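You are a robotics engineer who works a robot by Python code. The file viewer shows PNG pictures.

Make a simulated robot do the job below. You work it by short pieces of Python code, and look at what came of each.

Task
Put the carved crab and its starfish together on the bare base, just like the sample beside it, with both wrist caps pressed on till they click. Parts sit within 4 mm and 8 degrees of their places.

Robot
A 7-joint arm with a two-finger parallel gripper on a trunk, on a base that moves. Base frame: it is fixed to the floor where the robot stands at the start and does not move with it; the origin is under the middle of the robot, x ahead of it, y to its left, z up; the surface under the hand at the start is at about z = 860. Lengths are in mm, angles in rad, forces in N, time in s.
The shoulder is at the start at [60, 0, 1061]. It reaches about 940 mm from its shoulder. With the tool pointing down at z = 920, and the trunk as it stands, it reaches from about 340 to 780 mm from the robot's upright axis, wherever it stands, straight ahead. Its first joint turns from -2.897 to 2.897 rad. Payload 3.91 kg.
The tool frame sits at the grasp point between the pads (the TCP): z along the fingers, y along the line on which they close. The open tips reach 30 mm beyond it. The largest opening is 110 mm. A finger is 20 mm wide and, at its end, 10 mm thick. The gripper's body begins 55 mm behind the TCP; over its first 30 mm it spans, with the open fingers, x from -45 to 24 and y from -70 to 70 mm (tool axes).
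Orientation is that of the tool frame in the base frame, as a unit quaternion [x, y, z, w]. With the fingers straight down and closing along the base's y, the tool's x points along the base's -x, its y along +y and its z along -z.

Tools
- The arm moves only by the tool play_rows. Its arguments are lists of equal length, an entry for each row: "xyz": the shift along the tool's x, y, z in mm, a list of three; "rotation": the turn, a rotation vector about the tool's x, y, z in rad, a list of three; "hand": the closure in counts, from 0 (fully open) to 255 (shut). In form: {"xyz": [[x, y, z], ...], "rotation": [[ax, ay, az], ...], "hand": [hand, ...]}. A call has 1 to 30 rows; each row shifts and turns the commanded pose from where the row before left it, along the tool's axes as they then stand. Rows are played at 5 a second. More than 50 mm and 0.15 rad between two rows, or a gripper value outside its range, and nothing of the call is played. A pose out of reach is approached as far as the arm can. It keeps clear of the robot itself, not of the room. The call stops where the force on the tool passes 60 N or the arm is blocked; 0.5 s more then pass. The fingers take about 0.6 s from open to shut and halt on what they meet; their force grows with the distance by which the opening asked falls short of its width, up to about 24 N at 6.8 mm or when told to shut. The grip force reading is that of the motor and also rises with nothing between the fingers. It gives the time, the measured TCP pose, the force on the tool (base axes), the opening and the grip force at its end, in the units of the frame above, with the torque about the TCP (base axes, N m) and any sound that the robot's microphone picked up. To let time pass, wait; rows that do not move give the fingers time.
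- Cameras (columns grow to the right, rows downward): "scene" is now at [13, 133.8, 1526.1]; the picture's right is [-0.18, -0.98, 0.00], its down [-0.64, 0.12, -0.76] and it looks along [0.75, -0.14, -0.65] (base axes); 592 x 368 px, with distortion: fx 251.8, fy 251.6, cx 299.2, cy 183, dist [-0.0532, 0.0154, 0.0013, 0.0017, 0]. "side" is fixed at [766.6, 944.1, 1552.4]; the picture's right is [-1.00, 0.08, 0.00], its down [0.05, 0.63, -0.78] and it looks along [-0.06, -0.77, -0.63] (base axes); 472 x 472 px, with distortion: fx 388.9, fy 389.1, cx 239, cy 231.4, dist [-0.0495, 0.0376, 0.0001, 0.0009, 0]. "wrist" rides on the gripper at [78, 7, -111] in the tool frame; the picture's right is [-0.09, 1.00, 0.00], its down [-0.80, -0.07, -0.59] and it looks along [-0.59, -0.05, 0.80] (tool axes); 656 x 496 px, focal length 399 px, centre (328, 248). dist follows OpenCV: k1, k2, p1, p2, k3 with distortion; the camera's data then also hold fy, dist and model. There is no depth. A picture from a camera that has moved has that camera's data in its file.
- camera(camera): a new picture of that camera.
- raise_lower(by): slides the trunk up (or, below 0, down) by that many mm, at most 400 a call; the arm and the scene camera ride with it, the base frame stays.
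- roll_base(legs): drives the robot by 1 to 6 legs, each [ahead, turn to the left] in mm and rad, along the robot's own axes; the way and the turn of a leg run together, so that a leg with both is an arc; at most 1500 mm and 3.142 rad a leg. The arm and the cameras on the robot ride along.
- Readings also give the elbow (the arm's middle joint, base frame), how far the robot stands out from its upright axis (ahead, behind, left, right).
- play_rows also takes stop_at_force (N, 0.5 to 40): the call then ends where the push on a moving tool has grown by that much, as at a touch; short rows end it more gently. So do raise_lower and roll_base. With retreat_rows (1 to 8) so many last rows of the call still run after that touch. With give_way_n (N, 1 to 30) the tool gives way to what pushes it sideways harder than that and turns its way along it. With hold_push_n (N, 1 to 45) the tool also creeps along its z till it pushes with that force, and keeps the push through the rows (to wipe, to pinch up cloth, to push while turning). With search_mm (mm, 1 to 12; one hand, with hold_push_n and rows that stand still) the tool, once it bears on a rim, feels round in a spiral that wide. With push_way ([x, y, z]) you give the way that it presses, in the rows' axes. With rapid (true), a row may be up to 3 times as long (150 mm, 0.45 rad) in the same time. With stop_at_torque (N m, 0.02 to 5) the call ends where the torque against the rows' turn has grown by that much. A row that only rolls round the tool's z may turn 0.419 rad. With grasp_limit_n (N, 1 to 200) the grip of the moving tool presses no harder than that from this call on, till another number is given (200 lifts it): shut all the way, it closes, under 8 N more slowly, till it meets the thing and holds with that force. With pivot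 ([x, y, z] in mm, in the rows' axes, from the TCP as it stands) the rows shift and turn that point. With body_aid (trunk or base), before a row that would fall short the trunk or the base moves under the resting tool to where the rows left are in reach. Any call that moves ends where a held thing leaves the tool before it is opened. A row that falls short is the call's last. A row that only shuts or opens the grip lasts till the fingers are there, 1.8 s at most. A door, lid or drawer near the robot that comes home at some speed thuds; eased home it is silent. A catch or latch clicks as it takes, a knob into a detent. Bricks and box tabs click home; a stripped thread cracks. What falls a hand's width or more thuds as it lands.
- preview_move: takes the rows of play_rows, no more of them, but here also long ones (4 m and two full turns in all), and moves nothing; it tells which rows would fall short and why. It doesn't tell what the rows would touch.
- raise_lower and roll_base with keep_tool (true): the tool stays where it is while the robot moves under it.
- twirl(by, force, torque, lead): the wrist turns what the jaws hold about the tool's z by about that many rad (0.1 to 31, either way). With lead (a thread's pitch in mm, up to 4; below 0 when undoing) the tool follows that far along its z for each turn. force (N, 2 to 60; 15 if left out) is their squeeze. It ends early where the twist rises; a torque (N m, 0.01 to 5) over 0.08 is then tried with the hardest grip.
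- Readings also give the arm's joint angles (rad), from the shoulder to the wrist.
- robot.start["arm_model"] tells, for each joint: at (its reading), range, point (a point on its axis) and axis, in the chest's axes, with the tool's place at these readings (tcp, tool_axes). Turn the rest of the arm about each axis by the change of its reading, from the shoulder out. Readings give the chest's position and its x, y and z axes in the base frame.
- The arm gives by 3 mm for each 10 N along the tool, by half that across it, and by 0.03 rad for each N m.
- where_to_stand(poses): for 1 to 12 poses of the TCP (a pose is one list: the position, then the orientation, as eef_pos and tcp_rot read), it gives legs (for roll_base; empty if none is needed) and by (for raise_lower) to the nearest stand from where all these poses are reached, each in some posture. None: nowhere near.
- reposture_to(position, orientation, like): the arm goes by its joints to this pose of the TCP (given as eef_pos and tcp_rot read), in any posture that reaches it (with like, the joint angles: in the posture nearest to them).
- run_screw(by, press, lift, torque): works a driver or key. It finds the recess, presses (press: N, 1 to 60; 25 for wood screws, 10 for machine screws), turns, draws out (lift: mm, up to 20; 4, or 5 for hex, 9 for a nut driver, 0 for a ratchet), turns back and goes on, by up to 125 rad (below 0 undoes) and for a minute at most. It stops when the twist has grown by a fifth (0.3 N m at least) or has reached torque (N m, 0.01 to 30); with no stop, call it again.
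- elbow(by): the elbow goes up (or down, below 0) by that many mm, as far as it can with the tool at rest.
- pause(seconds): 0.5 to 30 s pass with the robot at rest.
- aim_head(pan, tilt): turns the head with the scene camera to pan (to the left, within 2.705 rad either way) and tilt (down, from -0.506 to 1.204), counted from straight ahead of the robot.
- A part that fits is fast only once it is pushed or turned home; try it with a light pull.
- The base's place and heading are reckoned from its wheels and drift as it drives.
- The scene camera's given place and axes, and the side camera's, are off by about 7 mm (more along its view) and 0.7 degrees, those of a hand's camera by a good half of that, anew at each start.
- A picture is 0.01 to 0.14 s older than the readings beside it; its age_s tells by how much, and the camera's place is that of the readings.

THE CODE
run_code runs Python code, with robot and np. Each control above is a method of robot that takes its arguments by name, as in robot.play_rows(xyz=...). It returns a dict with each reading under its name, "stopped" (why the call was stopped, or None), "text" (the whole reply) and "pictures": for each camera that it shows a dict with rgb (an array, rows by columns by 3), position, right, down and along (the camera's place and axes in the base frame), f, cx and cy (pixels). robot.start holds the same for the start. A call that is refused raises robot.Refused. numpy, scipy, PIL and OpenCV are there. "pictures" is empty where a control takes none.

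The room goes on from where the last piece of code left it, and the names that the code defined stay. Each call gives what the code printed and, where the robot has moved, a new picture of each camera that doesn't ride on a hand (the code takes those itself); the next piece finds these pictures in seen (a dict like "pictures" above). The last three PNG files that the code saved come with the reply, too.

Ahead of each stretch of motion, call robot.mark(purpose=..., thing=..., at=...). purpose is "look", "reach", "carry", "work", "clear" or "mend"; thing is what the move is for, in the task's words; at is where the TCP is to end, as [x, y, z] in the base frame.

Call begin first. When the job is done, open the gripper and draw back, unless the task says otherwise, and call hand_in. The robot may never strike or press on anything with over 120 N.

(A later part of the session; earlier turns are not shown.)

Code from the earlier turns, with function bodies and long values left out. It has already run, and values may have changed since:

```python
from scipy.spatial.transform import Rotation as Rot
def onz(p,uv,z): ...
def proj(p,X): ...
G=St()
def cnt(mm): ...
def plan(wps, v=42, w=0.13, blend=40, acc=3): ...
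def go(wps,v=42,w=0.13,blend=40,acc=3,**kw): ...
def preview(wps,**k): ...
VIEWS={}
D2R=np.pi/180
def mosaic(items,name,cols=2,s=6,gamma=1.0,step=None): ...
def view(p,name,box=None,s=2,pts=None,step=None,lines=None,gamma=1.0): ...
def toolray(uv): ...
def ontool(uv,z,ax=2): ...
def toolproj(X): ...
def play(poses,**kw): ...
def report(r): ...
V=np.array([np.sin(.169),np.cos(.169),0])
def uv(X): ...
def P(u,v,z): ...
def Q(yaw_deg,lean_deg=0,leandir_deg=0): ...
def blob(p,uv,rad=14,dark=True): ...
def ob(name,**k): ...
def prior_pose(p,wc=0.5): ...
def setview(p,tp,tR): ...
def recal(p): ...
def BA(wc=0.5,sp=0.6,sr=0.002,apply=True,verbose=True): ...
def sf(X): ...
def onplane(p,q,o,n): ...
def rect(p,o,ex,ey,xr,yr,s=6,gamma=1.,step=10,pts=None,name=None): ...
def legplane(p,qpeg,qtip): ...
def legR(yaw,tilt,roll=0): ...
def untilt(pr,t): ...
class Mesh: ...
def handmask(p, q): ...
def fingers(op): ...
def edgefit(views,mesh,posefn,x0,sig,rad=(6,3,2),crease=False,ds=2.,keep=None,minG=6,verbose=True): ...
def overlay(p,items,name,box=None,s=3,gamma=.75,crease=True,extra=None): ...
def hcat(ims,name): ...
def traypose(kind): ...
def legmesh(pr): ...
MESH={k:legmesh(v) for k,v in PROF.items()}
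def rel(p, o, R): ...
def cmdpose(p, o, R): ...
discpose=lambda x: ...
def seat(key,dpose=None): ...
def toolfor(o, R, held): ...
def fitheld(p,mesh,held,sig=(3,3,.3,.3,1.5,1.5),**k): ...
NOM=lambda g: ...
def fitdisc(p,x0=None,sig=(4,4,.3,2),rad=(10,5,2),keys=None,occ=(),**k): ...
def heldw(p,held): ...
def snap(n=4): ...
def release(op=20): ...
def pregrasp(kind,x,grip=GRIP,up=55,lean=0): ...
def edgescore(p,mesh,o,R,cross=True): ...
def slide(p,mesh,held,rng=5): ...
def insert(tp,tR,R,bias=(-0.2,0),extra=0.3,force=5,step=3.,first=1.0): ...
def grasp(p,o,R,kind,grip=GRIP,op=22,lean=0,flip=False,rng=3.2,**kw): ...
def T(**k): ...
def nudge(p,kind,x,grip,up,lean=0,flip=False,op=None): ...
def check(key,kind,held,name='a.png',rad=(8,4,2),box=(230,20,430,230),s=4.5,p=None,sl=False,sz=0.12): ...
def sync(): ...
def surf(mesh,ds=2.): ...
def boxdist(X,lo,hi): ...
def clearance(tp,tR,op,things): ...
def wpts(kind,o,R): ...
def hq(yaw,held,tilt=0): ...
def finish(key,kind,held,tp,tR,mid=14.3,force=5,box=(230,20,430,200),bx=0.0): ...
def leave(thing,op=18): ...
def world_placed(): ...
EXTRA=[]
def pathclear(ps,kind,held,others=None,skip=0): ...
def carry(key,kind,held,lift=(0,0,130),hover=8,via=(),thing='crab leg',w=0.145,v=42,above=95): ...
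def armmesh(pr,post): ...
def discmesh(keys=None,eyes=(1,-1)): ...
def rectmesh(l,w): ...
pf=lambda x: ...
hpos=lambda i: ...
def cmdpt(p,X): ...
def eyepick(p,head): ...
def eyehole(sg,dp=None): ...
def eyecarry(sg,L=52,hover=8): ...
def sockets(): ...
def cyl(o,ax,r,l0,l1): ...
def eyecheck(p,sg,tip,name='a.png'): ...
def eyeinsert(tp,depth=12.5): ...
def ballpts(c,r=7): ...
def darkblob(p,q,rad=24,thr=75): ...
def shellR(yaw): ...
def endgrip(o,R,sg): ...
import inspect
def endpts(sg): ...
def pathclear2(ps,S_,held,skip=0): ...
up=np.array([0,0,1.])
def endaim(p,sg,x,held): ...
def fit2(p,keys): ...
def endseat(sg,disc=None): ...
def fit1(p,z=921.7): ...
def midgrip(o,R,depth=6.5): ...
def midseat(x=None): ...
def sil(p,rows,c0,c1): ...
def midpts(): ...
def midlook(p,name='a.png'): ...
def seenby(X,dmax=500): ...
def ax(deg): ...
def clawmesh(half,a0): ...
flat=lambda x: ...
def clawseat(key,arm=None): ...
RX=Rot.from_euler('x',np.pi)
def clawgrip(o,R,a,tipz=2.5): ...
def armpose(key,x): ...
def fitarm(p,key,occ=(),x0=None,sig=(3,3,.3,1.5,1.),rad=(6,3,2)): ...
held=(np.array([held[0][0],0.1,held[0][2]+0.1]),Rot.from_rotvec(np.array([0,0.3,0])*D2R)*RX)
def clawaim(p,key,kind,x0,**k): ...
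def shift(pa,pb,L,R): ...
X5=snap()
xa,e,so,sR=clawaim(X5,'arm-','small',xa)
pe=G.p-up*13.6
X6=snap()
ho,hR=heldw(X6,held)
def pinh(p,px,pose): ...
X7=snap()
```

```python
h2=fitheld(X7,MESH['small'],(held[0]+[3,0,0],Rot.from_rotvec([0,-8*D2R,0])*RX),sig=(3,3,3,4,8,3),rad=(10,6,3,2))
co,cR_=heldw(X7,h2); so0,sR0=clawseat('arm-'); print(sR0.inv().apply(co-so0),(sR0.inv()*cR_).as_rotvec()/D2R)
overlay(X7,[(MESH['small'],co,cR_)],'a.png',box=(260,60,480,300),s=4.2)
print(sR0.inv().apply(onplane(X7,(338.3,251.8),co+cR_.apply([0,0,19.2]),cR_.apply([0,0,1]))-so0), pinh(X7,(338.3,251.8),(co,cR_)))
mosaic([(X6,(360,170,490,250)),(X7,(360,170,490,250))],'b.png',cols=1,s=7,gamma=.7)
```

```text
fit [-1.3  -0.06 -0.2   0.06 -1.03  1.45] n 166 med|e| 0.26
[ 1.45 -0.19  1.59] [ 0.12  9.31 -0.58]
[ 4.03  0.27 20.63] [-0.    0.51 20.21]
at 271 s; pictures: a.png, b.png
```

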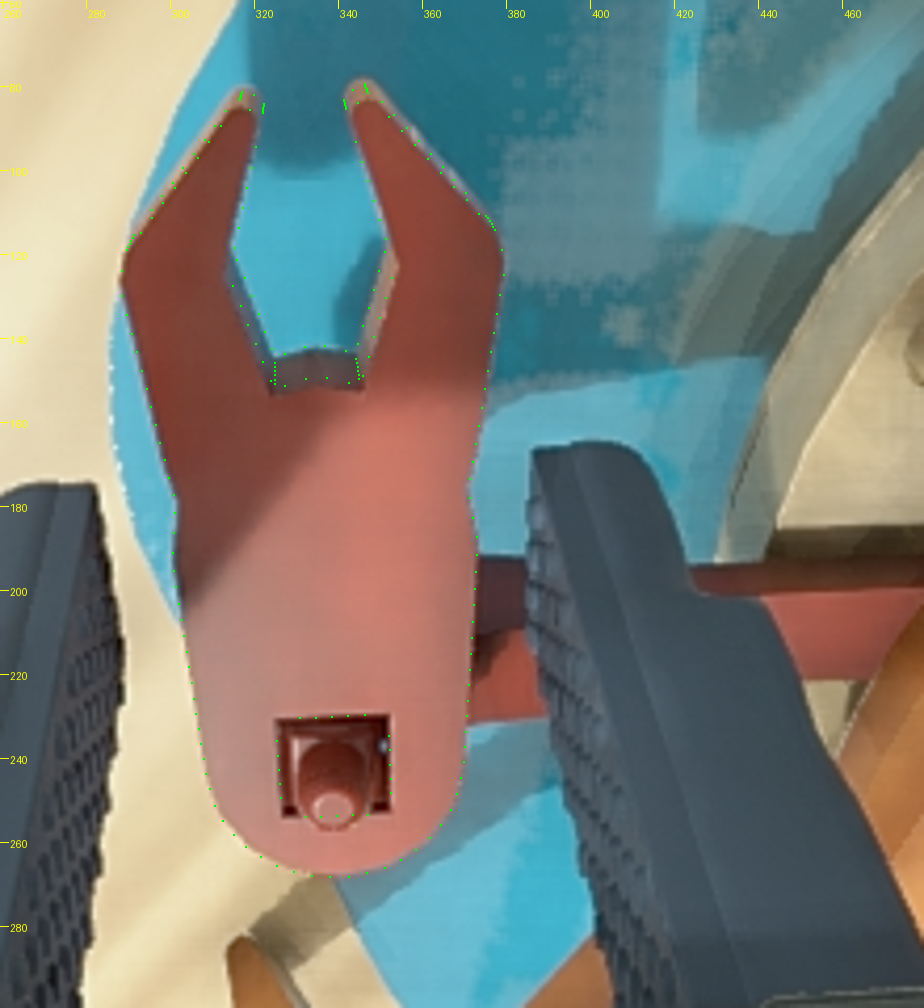

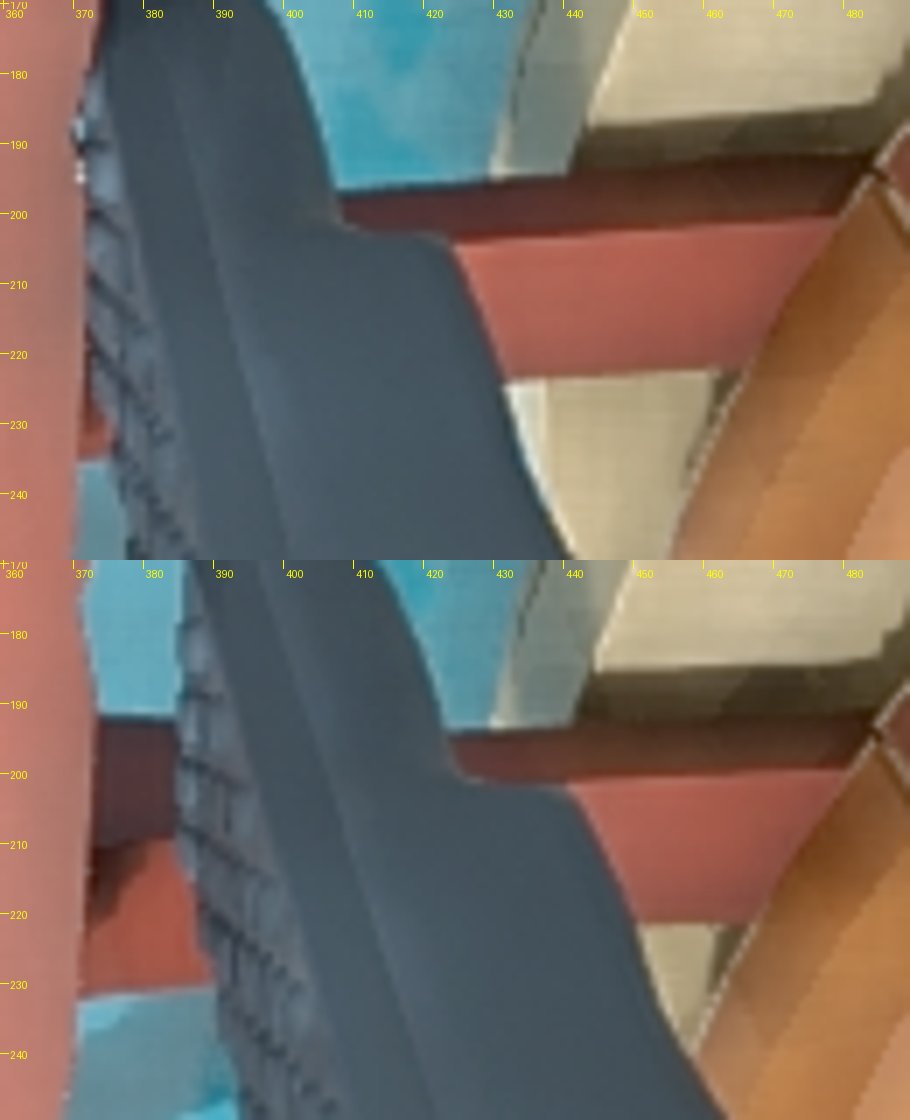

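```python
EXTRA.append(cR_.apply(surf(MESH['small']))+co); SMALL=(co,cR_)
xb=np.array([515.1,588.5,861.5,209.7]); g,t=clawgrip(*flat(xb),36,tipz=3.5); pre=g+up*22
tp,tR=clawgrip(*clawseat('arm+'),36,tipz=3.5); print(uv(g),uv(tp))
wps=[(G.p+up*55,G.R,cnt(45)),(pre+up*100-V*40,t,cnt(56)),(pre,t,cnt(56))]
print(pathclear2(plan(wps),None,None))
preview(wps+[(g,t,cnt(56)),(g+up*130,t,255),(tp+up*50,tR,255),(tp,tR,255)])
capR=Q(40); pc=clawseat('arm+')[0]+up*47
print(robot.where_to_stand(poses=[np.r_[tp,tR.as_quat()].tolist(),np.r_[g,t.as_quat()].tolist(),np.r_[pc,capR.as_quat()].tolist()])['text'])
```

```text
[483.83 570.66 895.  ] [383.98 346.69 971.25]
[(99.0, 9.9, 78), (99.0, 32.4, 103), (99.0, 35.7, 118), (99.0, 32.5, 117), (99.0, 34.8, 116), (99.0, 33.5, 115), (99.0, 33.2, 114), (99.0, 36.4, 114), (99.0, 40.4, 114), (99.0, 34.4, 112), (99.0, 33.8, 111), (99.0, 41.2, 110), (99.0, 51.2, 108), (99.0, 47.2, 92), (99.0, 49.3, 70), (99.0, 54.3, 57), (99.0, 58.0, 51)]
28 would fall short: row 27, 28 (row 27: joint 4 at its end (1 is at the shoulder); short by 13.0 mm and 0.0 rad; the last pose is in reach with the trunk moved by -50.0 mm; with body_aid the robot looks for a place from which the rows are in reach)
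legs: []
by: -100.0
at 271 s; pictures: scene, side
```

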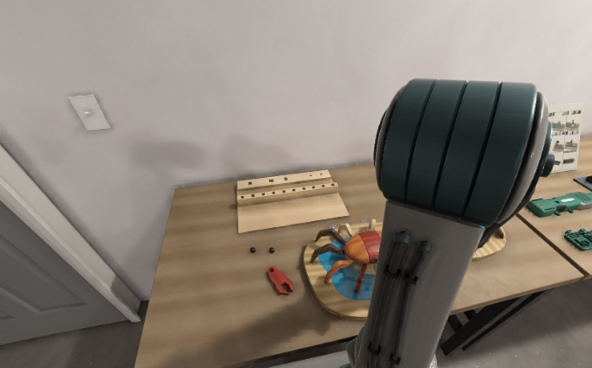

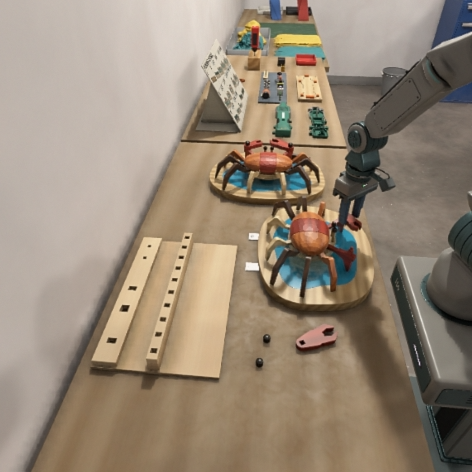

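```python
robot.mark(purpose='reach',thing='big claw',at=g.tolist())
r=go([(G.p+up*55,G.R,cnt(45)),(pre+up*102,t,cnt(56))])
r=robot.raise_lower(by=-100); G.last=r; G.p=G.p-up*100; report(r); print(r['text'])
X1=snap(); view(X1,'a.png',None,2)
```

```text
t 274.8 pos [ 573.1  481.1 1017.4] err [ 0.18 -0.06 -1.6 ] rot err [-0.002, 0.002, -0.002] F [0.0, -0.3, 0.3] T [-0.02, 0.0, 0.01] open 56.5 gf 0.0 q [-0.91, 0.08, -0.58, 2.28, 0.06, 0.8, -0.22]
t 276.6 pos [571.9 480.9 918.9] err [-1.02 -0.26 -0.1 ] rot err [-0.002, 0.002, -0.002] F [-0.9, 1.4, -0.2] T [-0.01, 0.0, 0.02] open 56.5 gf 0.0 q [-0.99, 0.08, -0.66, 2.28, 0.07, 0.8, -0.23]
clock: 276.6
eef_pos: [571.9, 480.9, 918.9]
tcp_rot: [-0.173, 0.985, -0.001, -0.001]
ft_force: [-0.9, 1.4, -0.2]
ft_torque: [-0.01, 0.0, 0.02]
opening: 56.5
gripper_force: 0.0
joint angles: [-0.986, 0.082, -0.658, 2.279, 0.068, 0.799, -0.234]
elbow: [296.2, 444.6, 1341.3]
trunk travel left (down, up): [-407.0, 203.0]
robot x, y, heading: [180.5, 429.1, -0.167]
stands out: [433.0, 250.0, 258.0, 258.0]
chest position: [180.0, 428.0, 963.8]
chest axes: [[0.9859, -0.1671, -0.0001], [0.1671, 0.9859, -0.0002], [0.0001, 0.0002, 1.0]]
head pan, tilt: [-0.18, 0.709]
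at 277 s; pictures: scene, side, a.png
```

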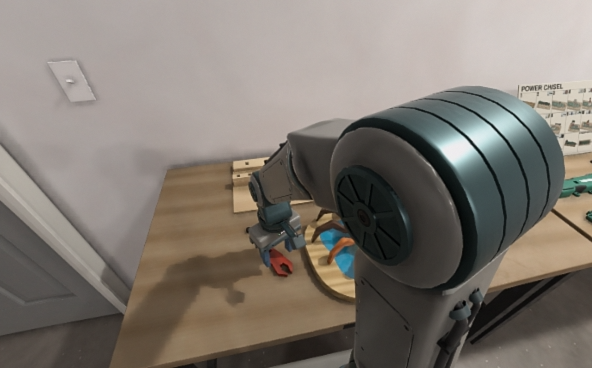

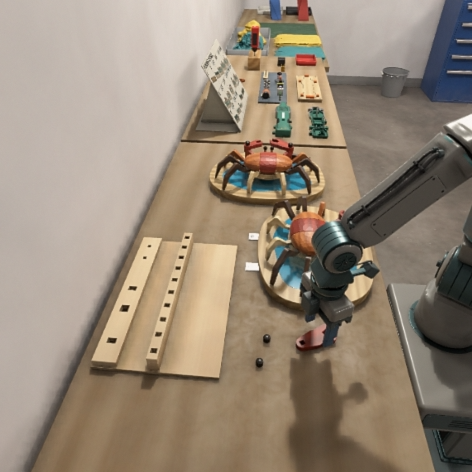

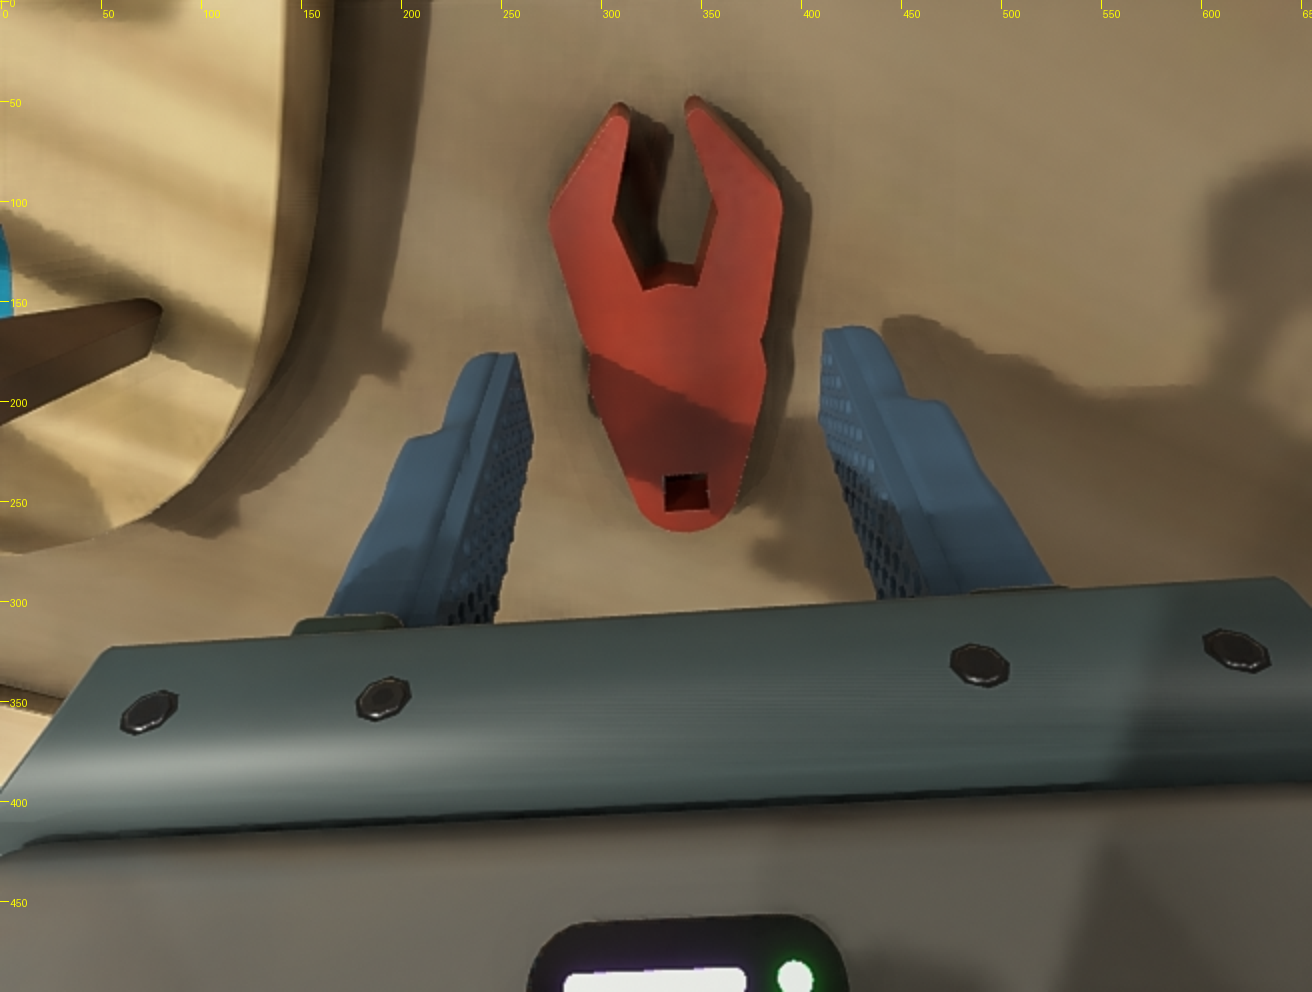

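```python
G.p=G.p+up*1.0
xb1=edgefit([X1],MESH['big'],flat,xb,(4,4,2,3),crease=True,rad=(10,5,2))
xb1=edgefit([X1],MESH['big'],flat,np.r_[xb1[:2],861.3,xb1[3]],(4,4,.001,3),crease=True,rad=(3,2))
o,R=flat(xb1); g,t=clawgrip(o,R,36,tipz=3.5); g=g+(X1['tp']-X1['tpa']); print(uv(g),uv(G.p),uv(X1['tp']))
r=go([(g,t,cnt(52))],v=9,acc=2,stop_at_force=6)
X2=snap(); x2=edgefit([X2],MESH['big'],flat,xb1,(4,4,.1,3),crease=True,rad=(8,4,2)); h=rel(X2,*flat(x2)); print(h[0],(h[1]*RX).as_rotvec()/D2R)
if not r['stopped'] and 31.5<h[0][2]<36 and abs(h[0][0]+36)<2.5:
    r=play([(G.p,G.R,cnt(43)),(G.p,G.R,255)])
    X2=snap(); held=fitheld(X2,MESH['big'],(np.array([h[0][0],0,h[0][2]]),RX),sig=(3,2,.2,.3,.3,2),rad=(6,3,2)); print(held[0],(held[1]*RX).as_rotvec()/D2R)
    overlay(X2,[(MESH['big'],*heldw(X2,held))],'a.png',s=3.5)
```

```text
fit [515.25 589.48 861.18 209.85] n 233 med|e| 0.43
fit [515.2  589.46 861.3  209.85] n 232 med|e| 0.4
[483.78 571.84 895.22] [483.83 570.66 920.  ] [482.87 570.24 918.9 ]
t 278.3 pos [572.4 480.7 892.5] err [-0.67 -1.62 -2.72] rot err [-0.002, 0.002, -0.006] F [-0.7, 0.3, -0.7] T [0.01, 0.0, 0.02] open 52.7 gf 0.0 q [-0.96, 0.14, -0.64, 2.31, 0.13, 0.72, -0.29]
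fit [515.99 589.11 859.95 209.87] n 225 med|e| 0.41
[-37.81   0.66  32.11] [-0.08 -0.1  -0.32]
t 279.6 pos [572.5 481.  892.3] err [-0.57 -1.32 -2.92] rot err [-0.002, 0.002, -0.006] F [-0.1, 0.4, 0.0] T [-0.03, 0.01, 0.01] open 39.2 gf 23.8 q [-0.96, 0.14, -0.64, 2.31, 0.13, 0.72, -0.29]
   > mean force: [0.03, 0.0, 0.09]
fit [ 0.13  0.44 -0.02 -0.03  0.33 -0.42] n 227 med|e| 0.38
[-37.67   0.44  32.09] [-0.03  0.33 -0.42]
at 280 s; pictures: scene, side, a.png
```

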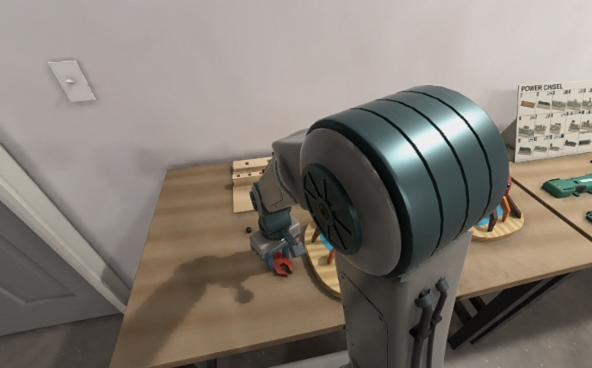

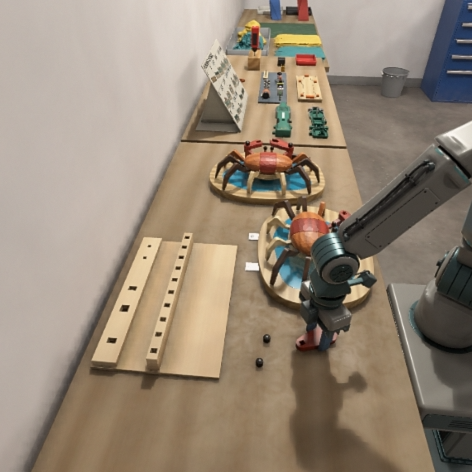

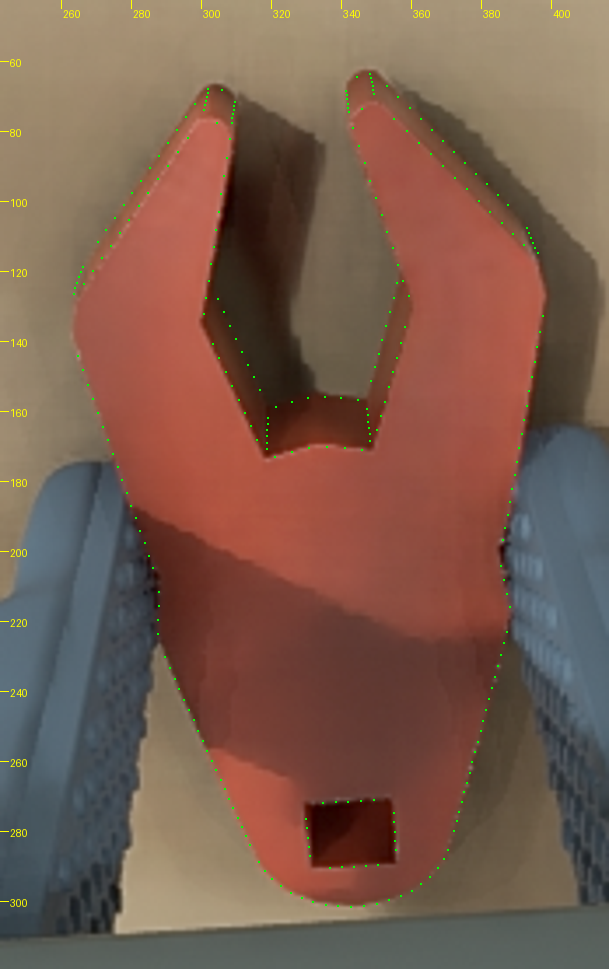

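```python
G.wd=39.5
so,sR=clawseat('arm+'); tp,tR=toolfor(so,sR,held)
robot.mark(purpose='carry',thing='big claw',at=tp.tolist())
st=tp+sR.apply([-50,0,38])
wps=[(G.p+up*122,G.R,255),(st+sR.apply([-30,0,10])+V*25,tR,255),(st,tR,255)]
print(pathclear2(plan(wps),surf(MESH['big']),held))
print(pathclear2([(st,tR,255),(tp+up*30,tR,255),(tp+up*23,tR,255),(tp,tR,255),(tp,tR,cnt(50))],surf(MESH['big']),held))
preview(wps+[(tp+up*23,tR,255),(tp,tR,255)])
r=go(wps)
X3=snap(); view(X3,'a.png',None,2)
```

```text
[(73.8, 65.7, 46), (75.3, 69.2, 65), (81.4, 76.3, 96), (85.6, 81.1, 116), (76.9, 71.4, 116), (50.3, 55.2, 110), (32.8, 34.2, 110), (27.3, 28.9, 107), (22.4, 32.7, 105), (19.9, 31.9, 100)]
[(19.9, 31.9, 100), (19.2, 28.5, 90), (12.6, 26.8, 84), (0.2, 23.0, 60), (0.2, 19.4, 60)]
12 every row is in reach
t 282.1 pos [ 468.6  309.  1005.8] err [-3.43 -1.   -1.83] rot err [-0.002, 0.005, -0.001] F [0.2, -0.7, -0.3] T [-0.03, 0.03, 0.01] open 39.2 gf 23.9 q [-0.87, -0.51, -0.82, 2.34, -0.4, 1.2, -0.65]
at 282 s; pictures: scene, side, a.png
```

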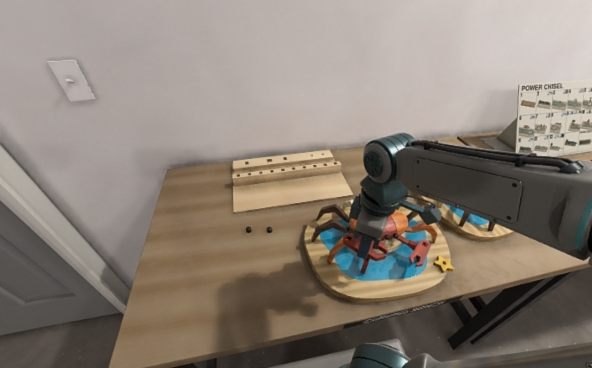

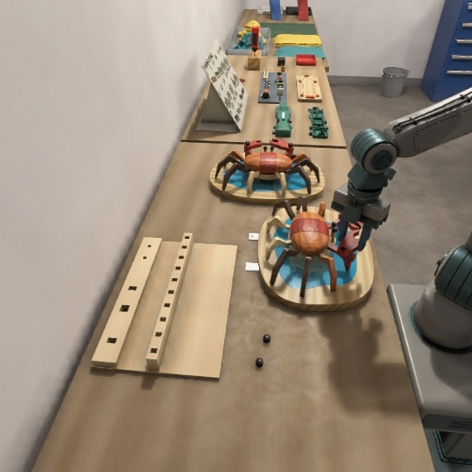

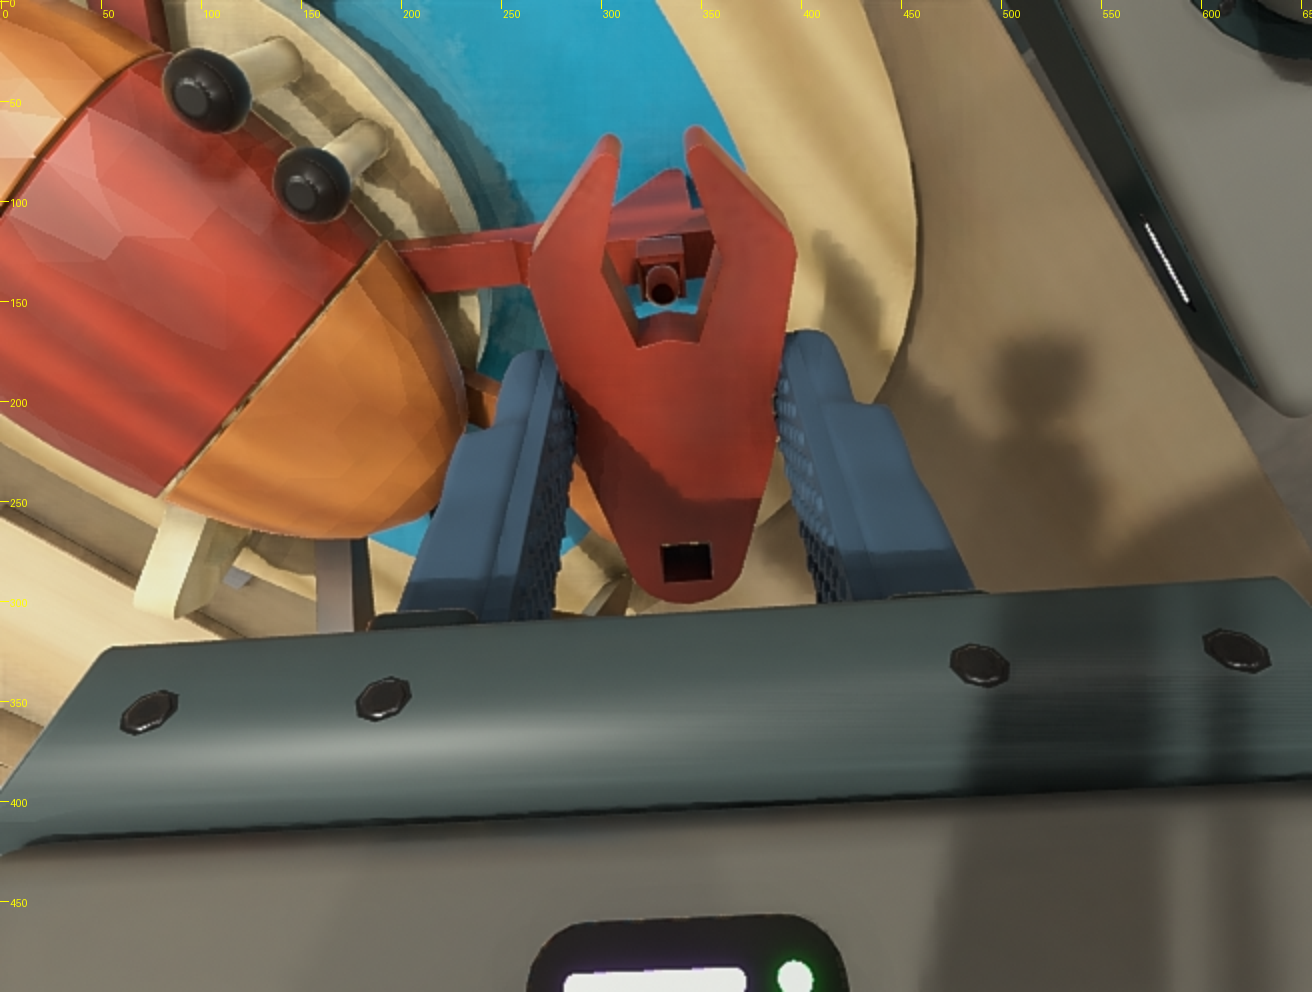

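```python
h2=fitheld(X3,MESH['big'],held,sig=(1,1,.3,.5,.5,1),rad=(3,2))
occ=[(MESH['big'],*heldw(X3,held))]
xa=fitarm(X3,'arm+',occ,sig=(3,3,1,1.5,1.),rad=(10,6,3,2)); o,R=armpose('arm+',xa)
pins=[o+R.apply([68+1.9*np.cos(a),1.9*np.sin(a),45]) for a in np.arange(8)*np.pi/4]+[o+R.apply([68+sx*4.8,sy*4.8,z]) for sx in (-1,1) for sy in (-1,1) for z in (25.8,35.8)]
overlay(X3,[(MESH['arm'],o,R)],'a.png',box=(180,70,380,170),s=6.5,extra=proj(X3,np.array(pins)))
print(R.inv().apply(onz(X3,(331,145.5),o[2]+45)-o), X3['tpa']-X3['tp'])
```

```text
fit [ 0.09 -0.08 -0.02  0.14  0.26  0.05] n 228 med|e| 0.36
fit [0.93 1.49 0.01 0.67 0.03] n 108 med|e| 0.25
[67.85  0.18 45.  ] [ 0.86  0.57 -0.03]
at 282 s; pictures: a.png
```

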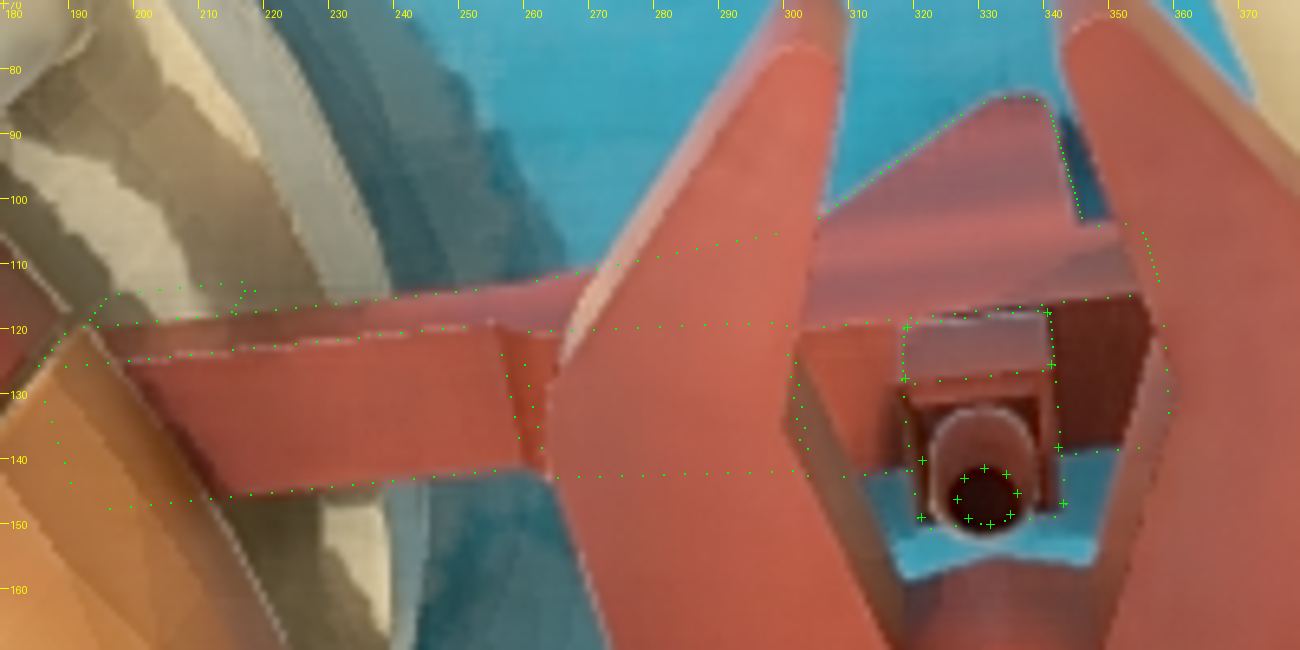

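```python
so,sR=clawseat('arm+',armpose('arm+',xa)); sR=Rot.from_euler('z',sR.as_euler('zyx')[0]); xa3=xa.copy()
tp,tR=toolfor(so,sR,held); tp=tp+0.5*(G.p-X3['tpa'])
r=go([(tp+up*30-sR.apply([8,0,0]),tR,255),(tp+up*24,tR,255)],v=18,acc=2)
X4=snap(); xa,e,so,sR=clawaim(X4,'arm+','big',xa)
overlay(X4,[(MESH['arm'],*armpose('arm+',xa))],'a.png',box=(0,50,420,310),s=3)
```

```text
t 283.4 pos [434.6 274.4 991. ] err [-0.83 -0.94 -3.56] rot err [-0.0, 0.002, -0.002] F [-0.2, -0.2, -0.5] T [-0.02, -0.02, -0.01] open 39.2 gf 23.7 q [-0.8, -0.62, -0.87, 2.4, -0.49, 1.22, -0.7]
fit [0.86 0.94 0.01 0.74 0.02] n 3 med|e| 0.04
held vs seat [ 1.26  0.79 21.68] [-0.04 -0.12 -0.24]
at 283 s; pictures: scene, side, a.png
```

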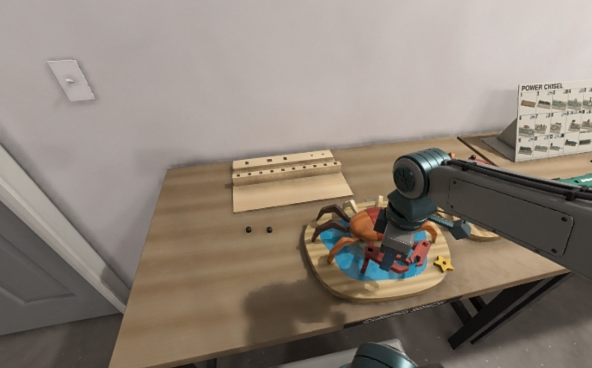

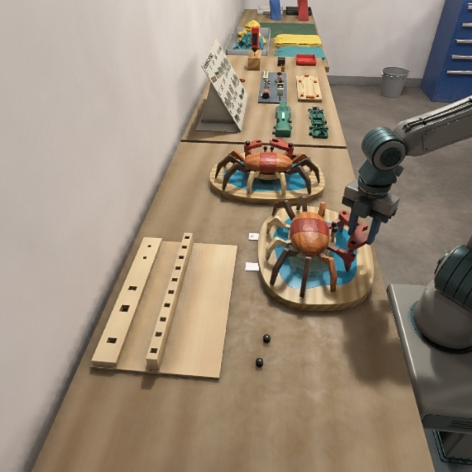

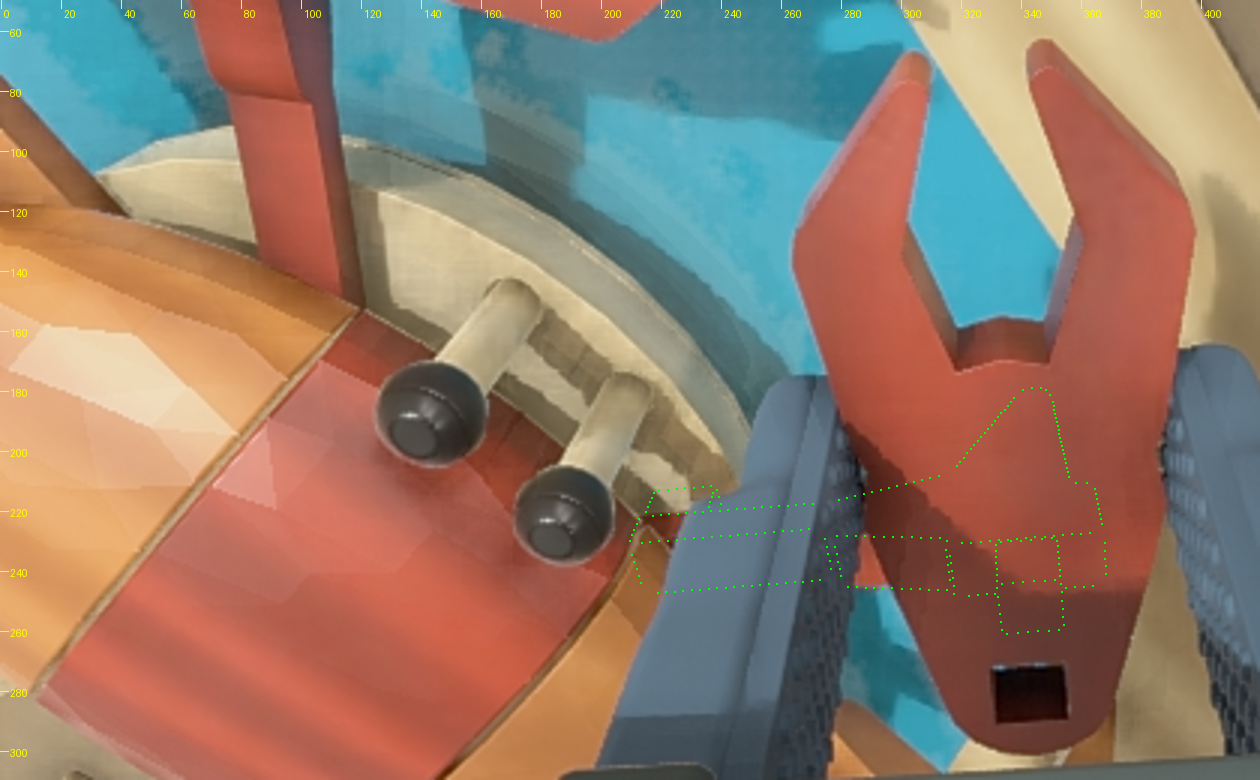

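```python
mosaic([(X3,(80,33,110,63)),(X4,(124,179,154,209)),(X3,(134,80,164,110)),(X4,(169,214,199,244)),(X3,(177,104,207,134)),(X4,(199,209,229,239))],'a.png',cols=6,s=7.3,gamma=.6)
view(X4,'b.png',(270,225,310,260),14,lines=[proj(X4,np.array([armpose('arm+',xa3)[0]+armpose('arm+',xa3)[1].apply([r_,-5,z_]) for r_,z_ in ((40,21.5),(55,25.8))]))])
for z in (963,):
    d=shift(X3,X4,[((95,48.5),(139.3,194),964),((149.5,95),(184.3,229),964),((192,119.5),(214,224.5),930.6)],sR)
so,sR=clawseat('arm+',armpose('arm+',xa3)); ho,hR=heldw(X4,held); print(sR.inv().apply(ho-so), sR.inv().apply(ho-so)-d)
```

```text
[[ 0.21 -0.62 -0.  ]
 [-0.49 -0.06  0.  ]
 [ 0.17  0.8  -0.  ]]
[ 0.71  0.86 21.69] [ 0.75  0.83 21.69]
at 283 s; pictures: a.png, b.png
```

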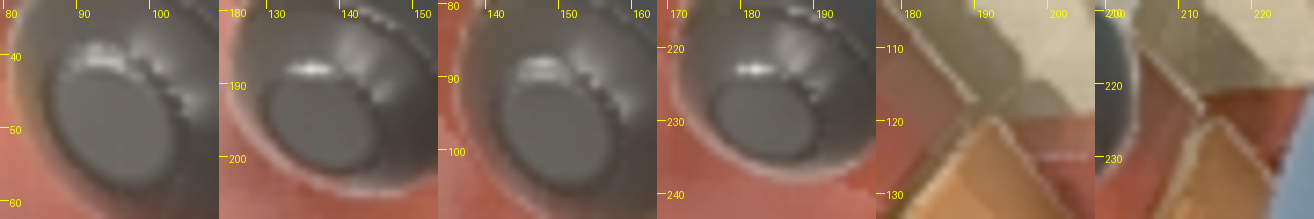

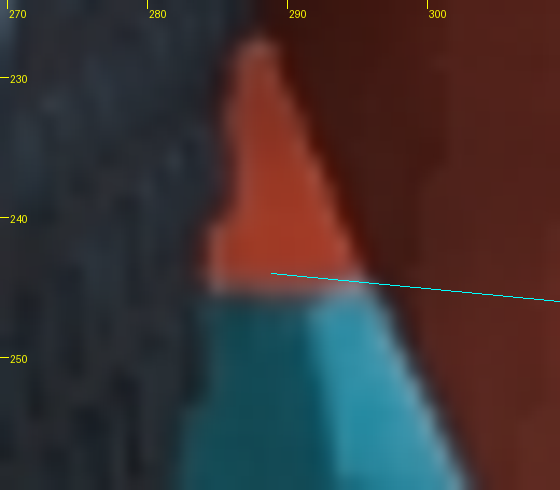

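```python
pe=G.p-up*21.7+sR.apply([-0.5,-0.5,0])
r=play([(pe+up*k,G.R,255) for k in [19.5,16,12.5]],stop_at_force=3)
print('left',(G.p-pe)[2])
X5=snap(); view(X5,'a.png',(305,250,385,310),12,gamma=.6); ho,hR=heldw(X5,held); print(sR.inv().apply(ho-so))
```

```text
t 284.5 pos [434.7 274.5 981.6] err [-0.75 -1.55 -3.76] rot err [-0.0, 0.002, -0.002] F [0.5, 0.3, -0.4] T [-0.01, -0.01, 0.03] open 39.2 gf 24.5 q [-0.81, -0.61, -0.89, 2.41, -0.5, 1.19, -0.7]
left 12.5
[ 0.2   0.84 11.82]
at 285 s; pictures: scene, side, a.png
```

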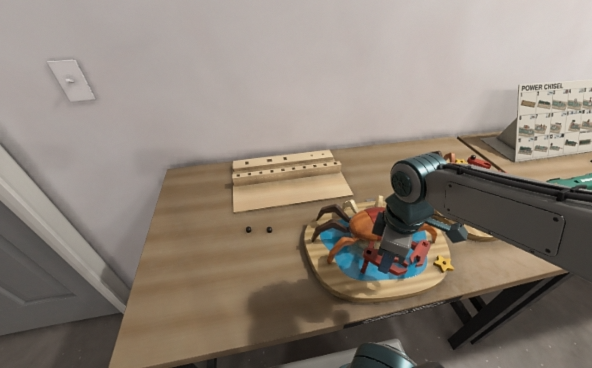

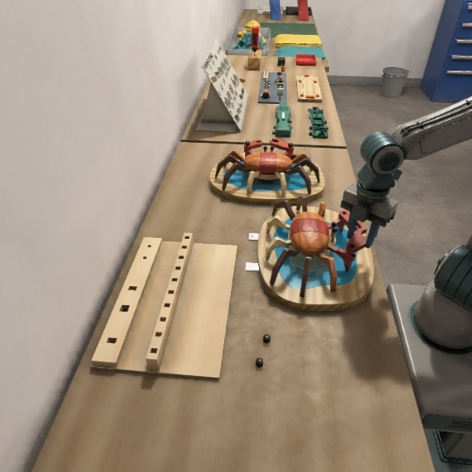

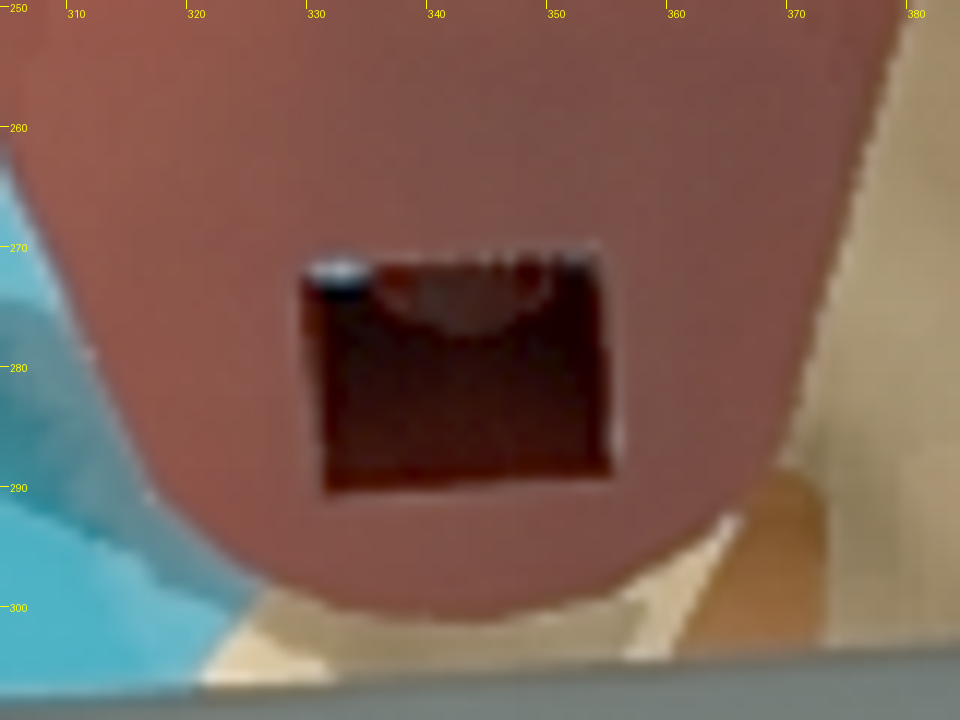

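```python
pp=hR.inv().apply(onz(X5,(343.3,273.8),so[2]+19.2)-ho); print(pp)
pe=G.p-up*11.8+hR.apply([np.clip(pp[0],-.8,.8)*.4,pp[1]*.5,0])
r=play([(pe+up*k,G.R,255) for k in [10,8,5.5,3,1,-0.8]],stop_at_force=4)
print('left',(G.p-pe)[2])
X6=snap(); view(X6,'a.png',(260,170,440,310),6,gamma=.7); ho,hR=heldw(X6,held); print(sR.inv().apply(ho-so))
```

```text
[ 0.06 -0.34  7.38]
t 286.0 pos [435.8 276.4 969.7] err [ 0.49  0.24 -3.06] rot err [-0.002, 0.001, -0.002] F [0.1, 0.5, 1.7] T [0.02, -0.07, 0.01] open 39.2 gf 23.9 q [-0.81, -0.6, -0.91, 2.44, -0.51, 1.15, -0.7]
left -0.7999999999999545
[-1.73 -0.05  0.24]
at 286 s; pictures: scene, side, a.png
```

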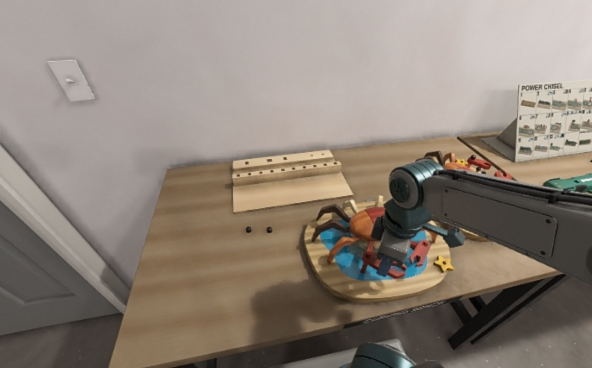

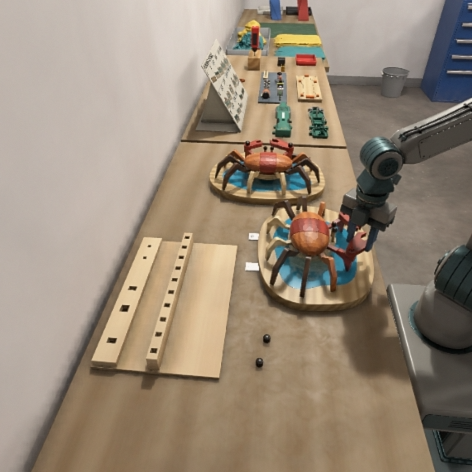

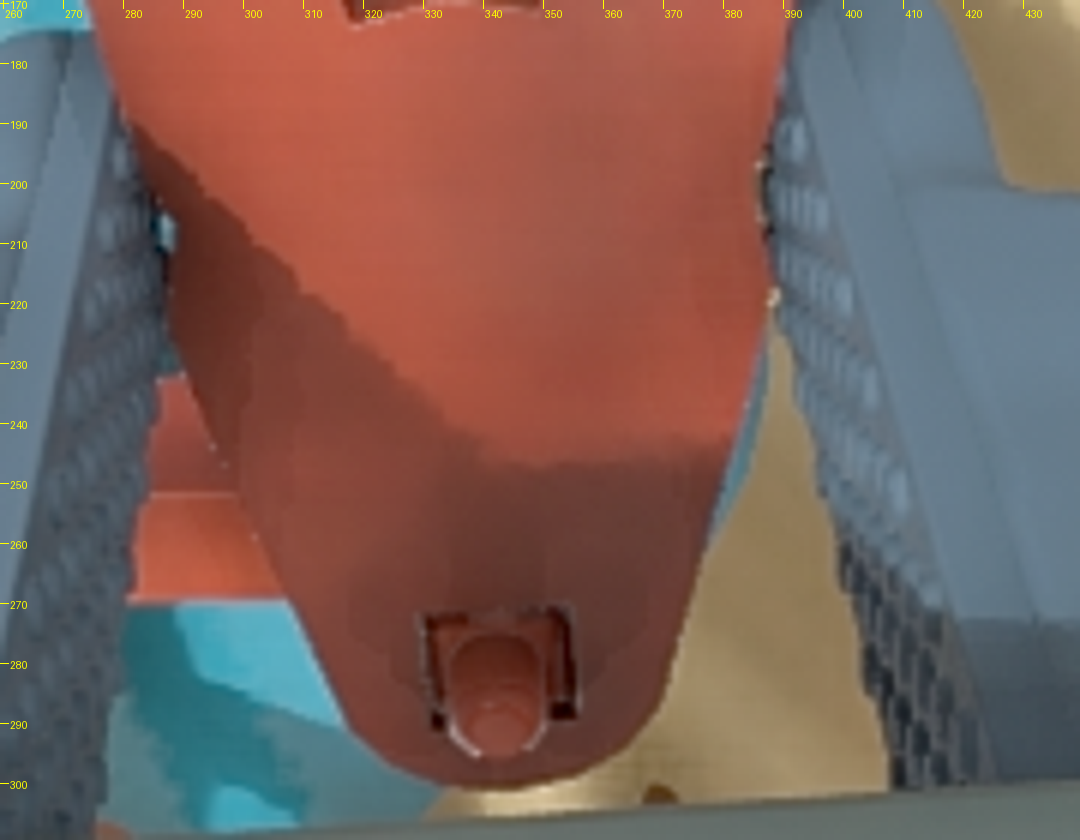

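```python
robot.mark(purpose='clear',thing='big claw',at=(G.p+[0,0,60]).tolist())
release(49); sync()
X7=snap(); XB7=X7
h2=fitheld(X7,MESH['big'],(held[0]+[3,0,0],Rot.from_rotvec([0,-8*D2R,0])*RX),sig=(3,3,3,4,8,3),rad=(10,6,3,2))
co,cR_=heldw(X7,h2); so0,sR0=clawseat('arm+'); print(sR0.inv().apply(co-so0),(sR0.inv()*cR_).as_rotvec()/D2R); BIG=(co,cR_)
overlay(X7,[(MESH['big'],co,cR_)],'a.png',box=(230,20,440,310),s=3.4)
mosaic([(VIEWS['x4'],(80,225,140,285)),(VIEWS['x4'],(40,125,100,185)),(VIEWS['x3'],(118,170,178,230)),(VIEWS['x3'],(95,80,155,140)),(VIEWS['x22'],(596,145,656,205)),(VIEWS['x47'],(535,222,595,282))],'b.png',cols=3,s=7.5,gamma=.6)
```

```text
t 286.6 pos [435.6 276.2 969.5] err [ 0.29  0.04 -3.26] rot err [-0.001, -0.001, -0.002] F [0.4, 0.3, 0.7] T [0.04, 0.01, 0.01] open 48.8 gf 0.1 q [-0.81, -0.6, -0.91, 2.44, -0.51, 1.14, -0.7]
   > mean force: [0.29, -0.01, 0.21]
fit [-2.63 -0.4  -0.59  0.99  0.25 -0.05] n 228 med|e| 0.41
[ 0.4 -0.6  0.7] [1.13 8.07 0.19]
at 287 s; pictures: scene, side, a.png, b.png
```

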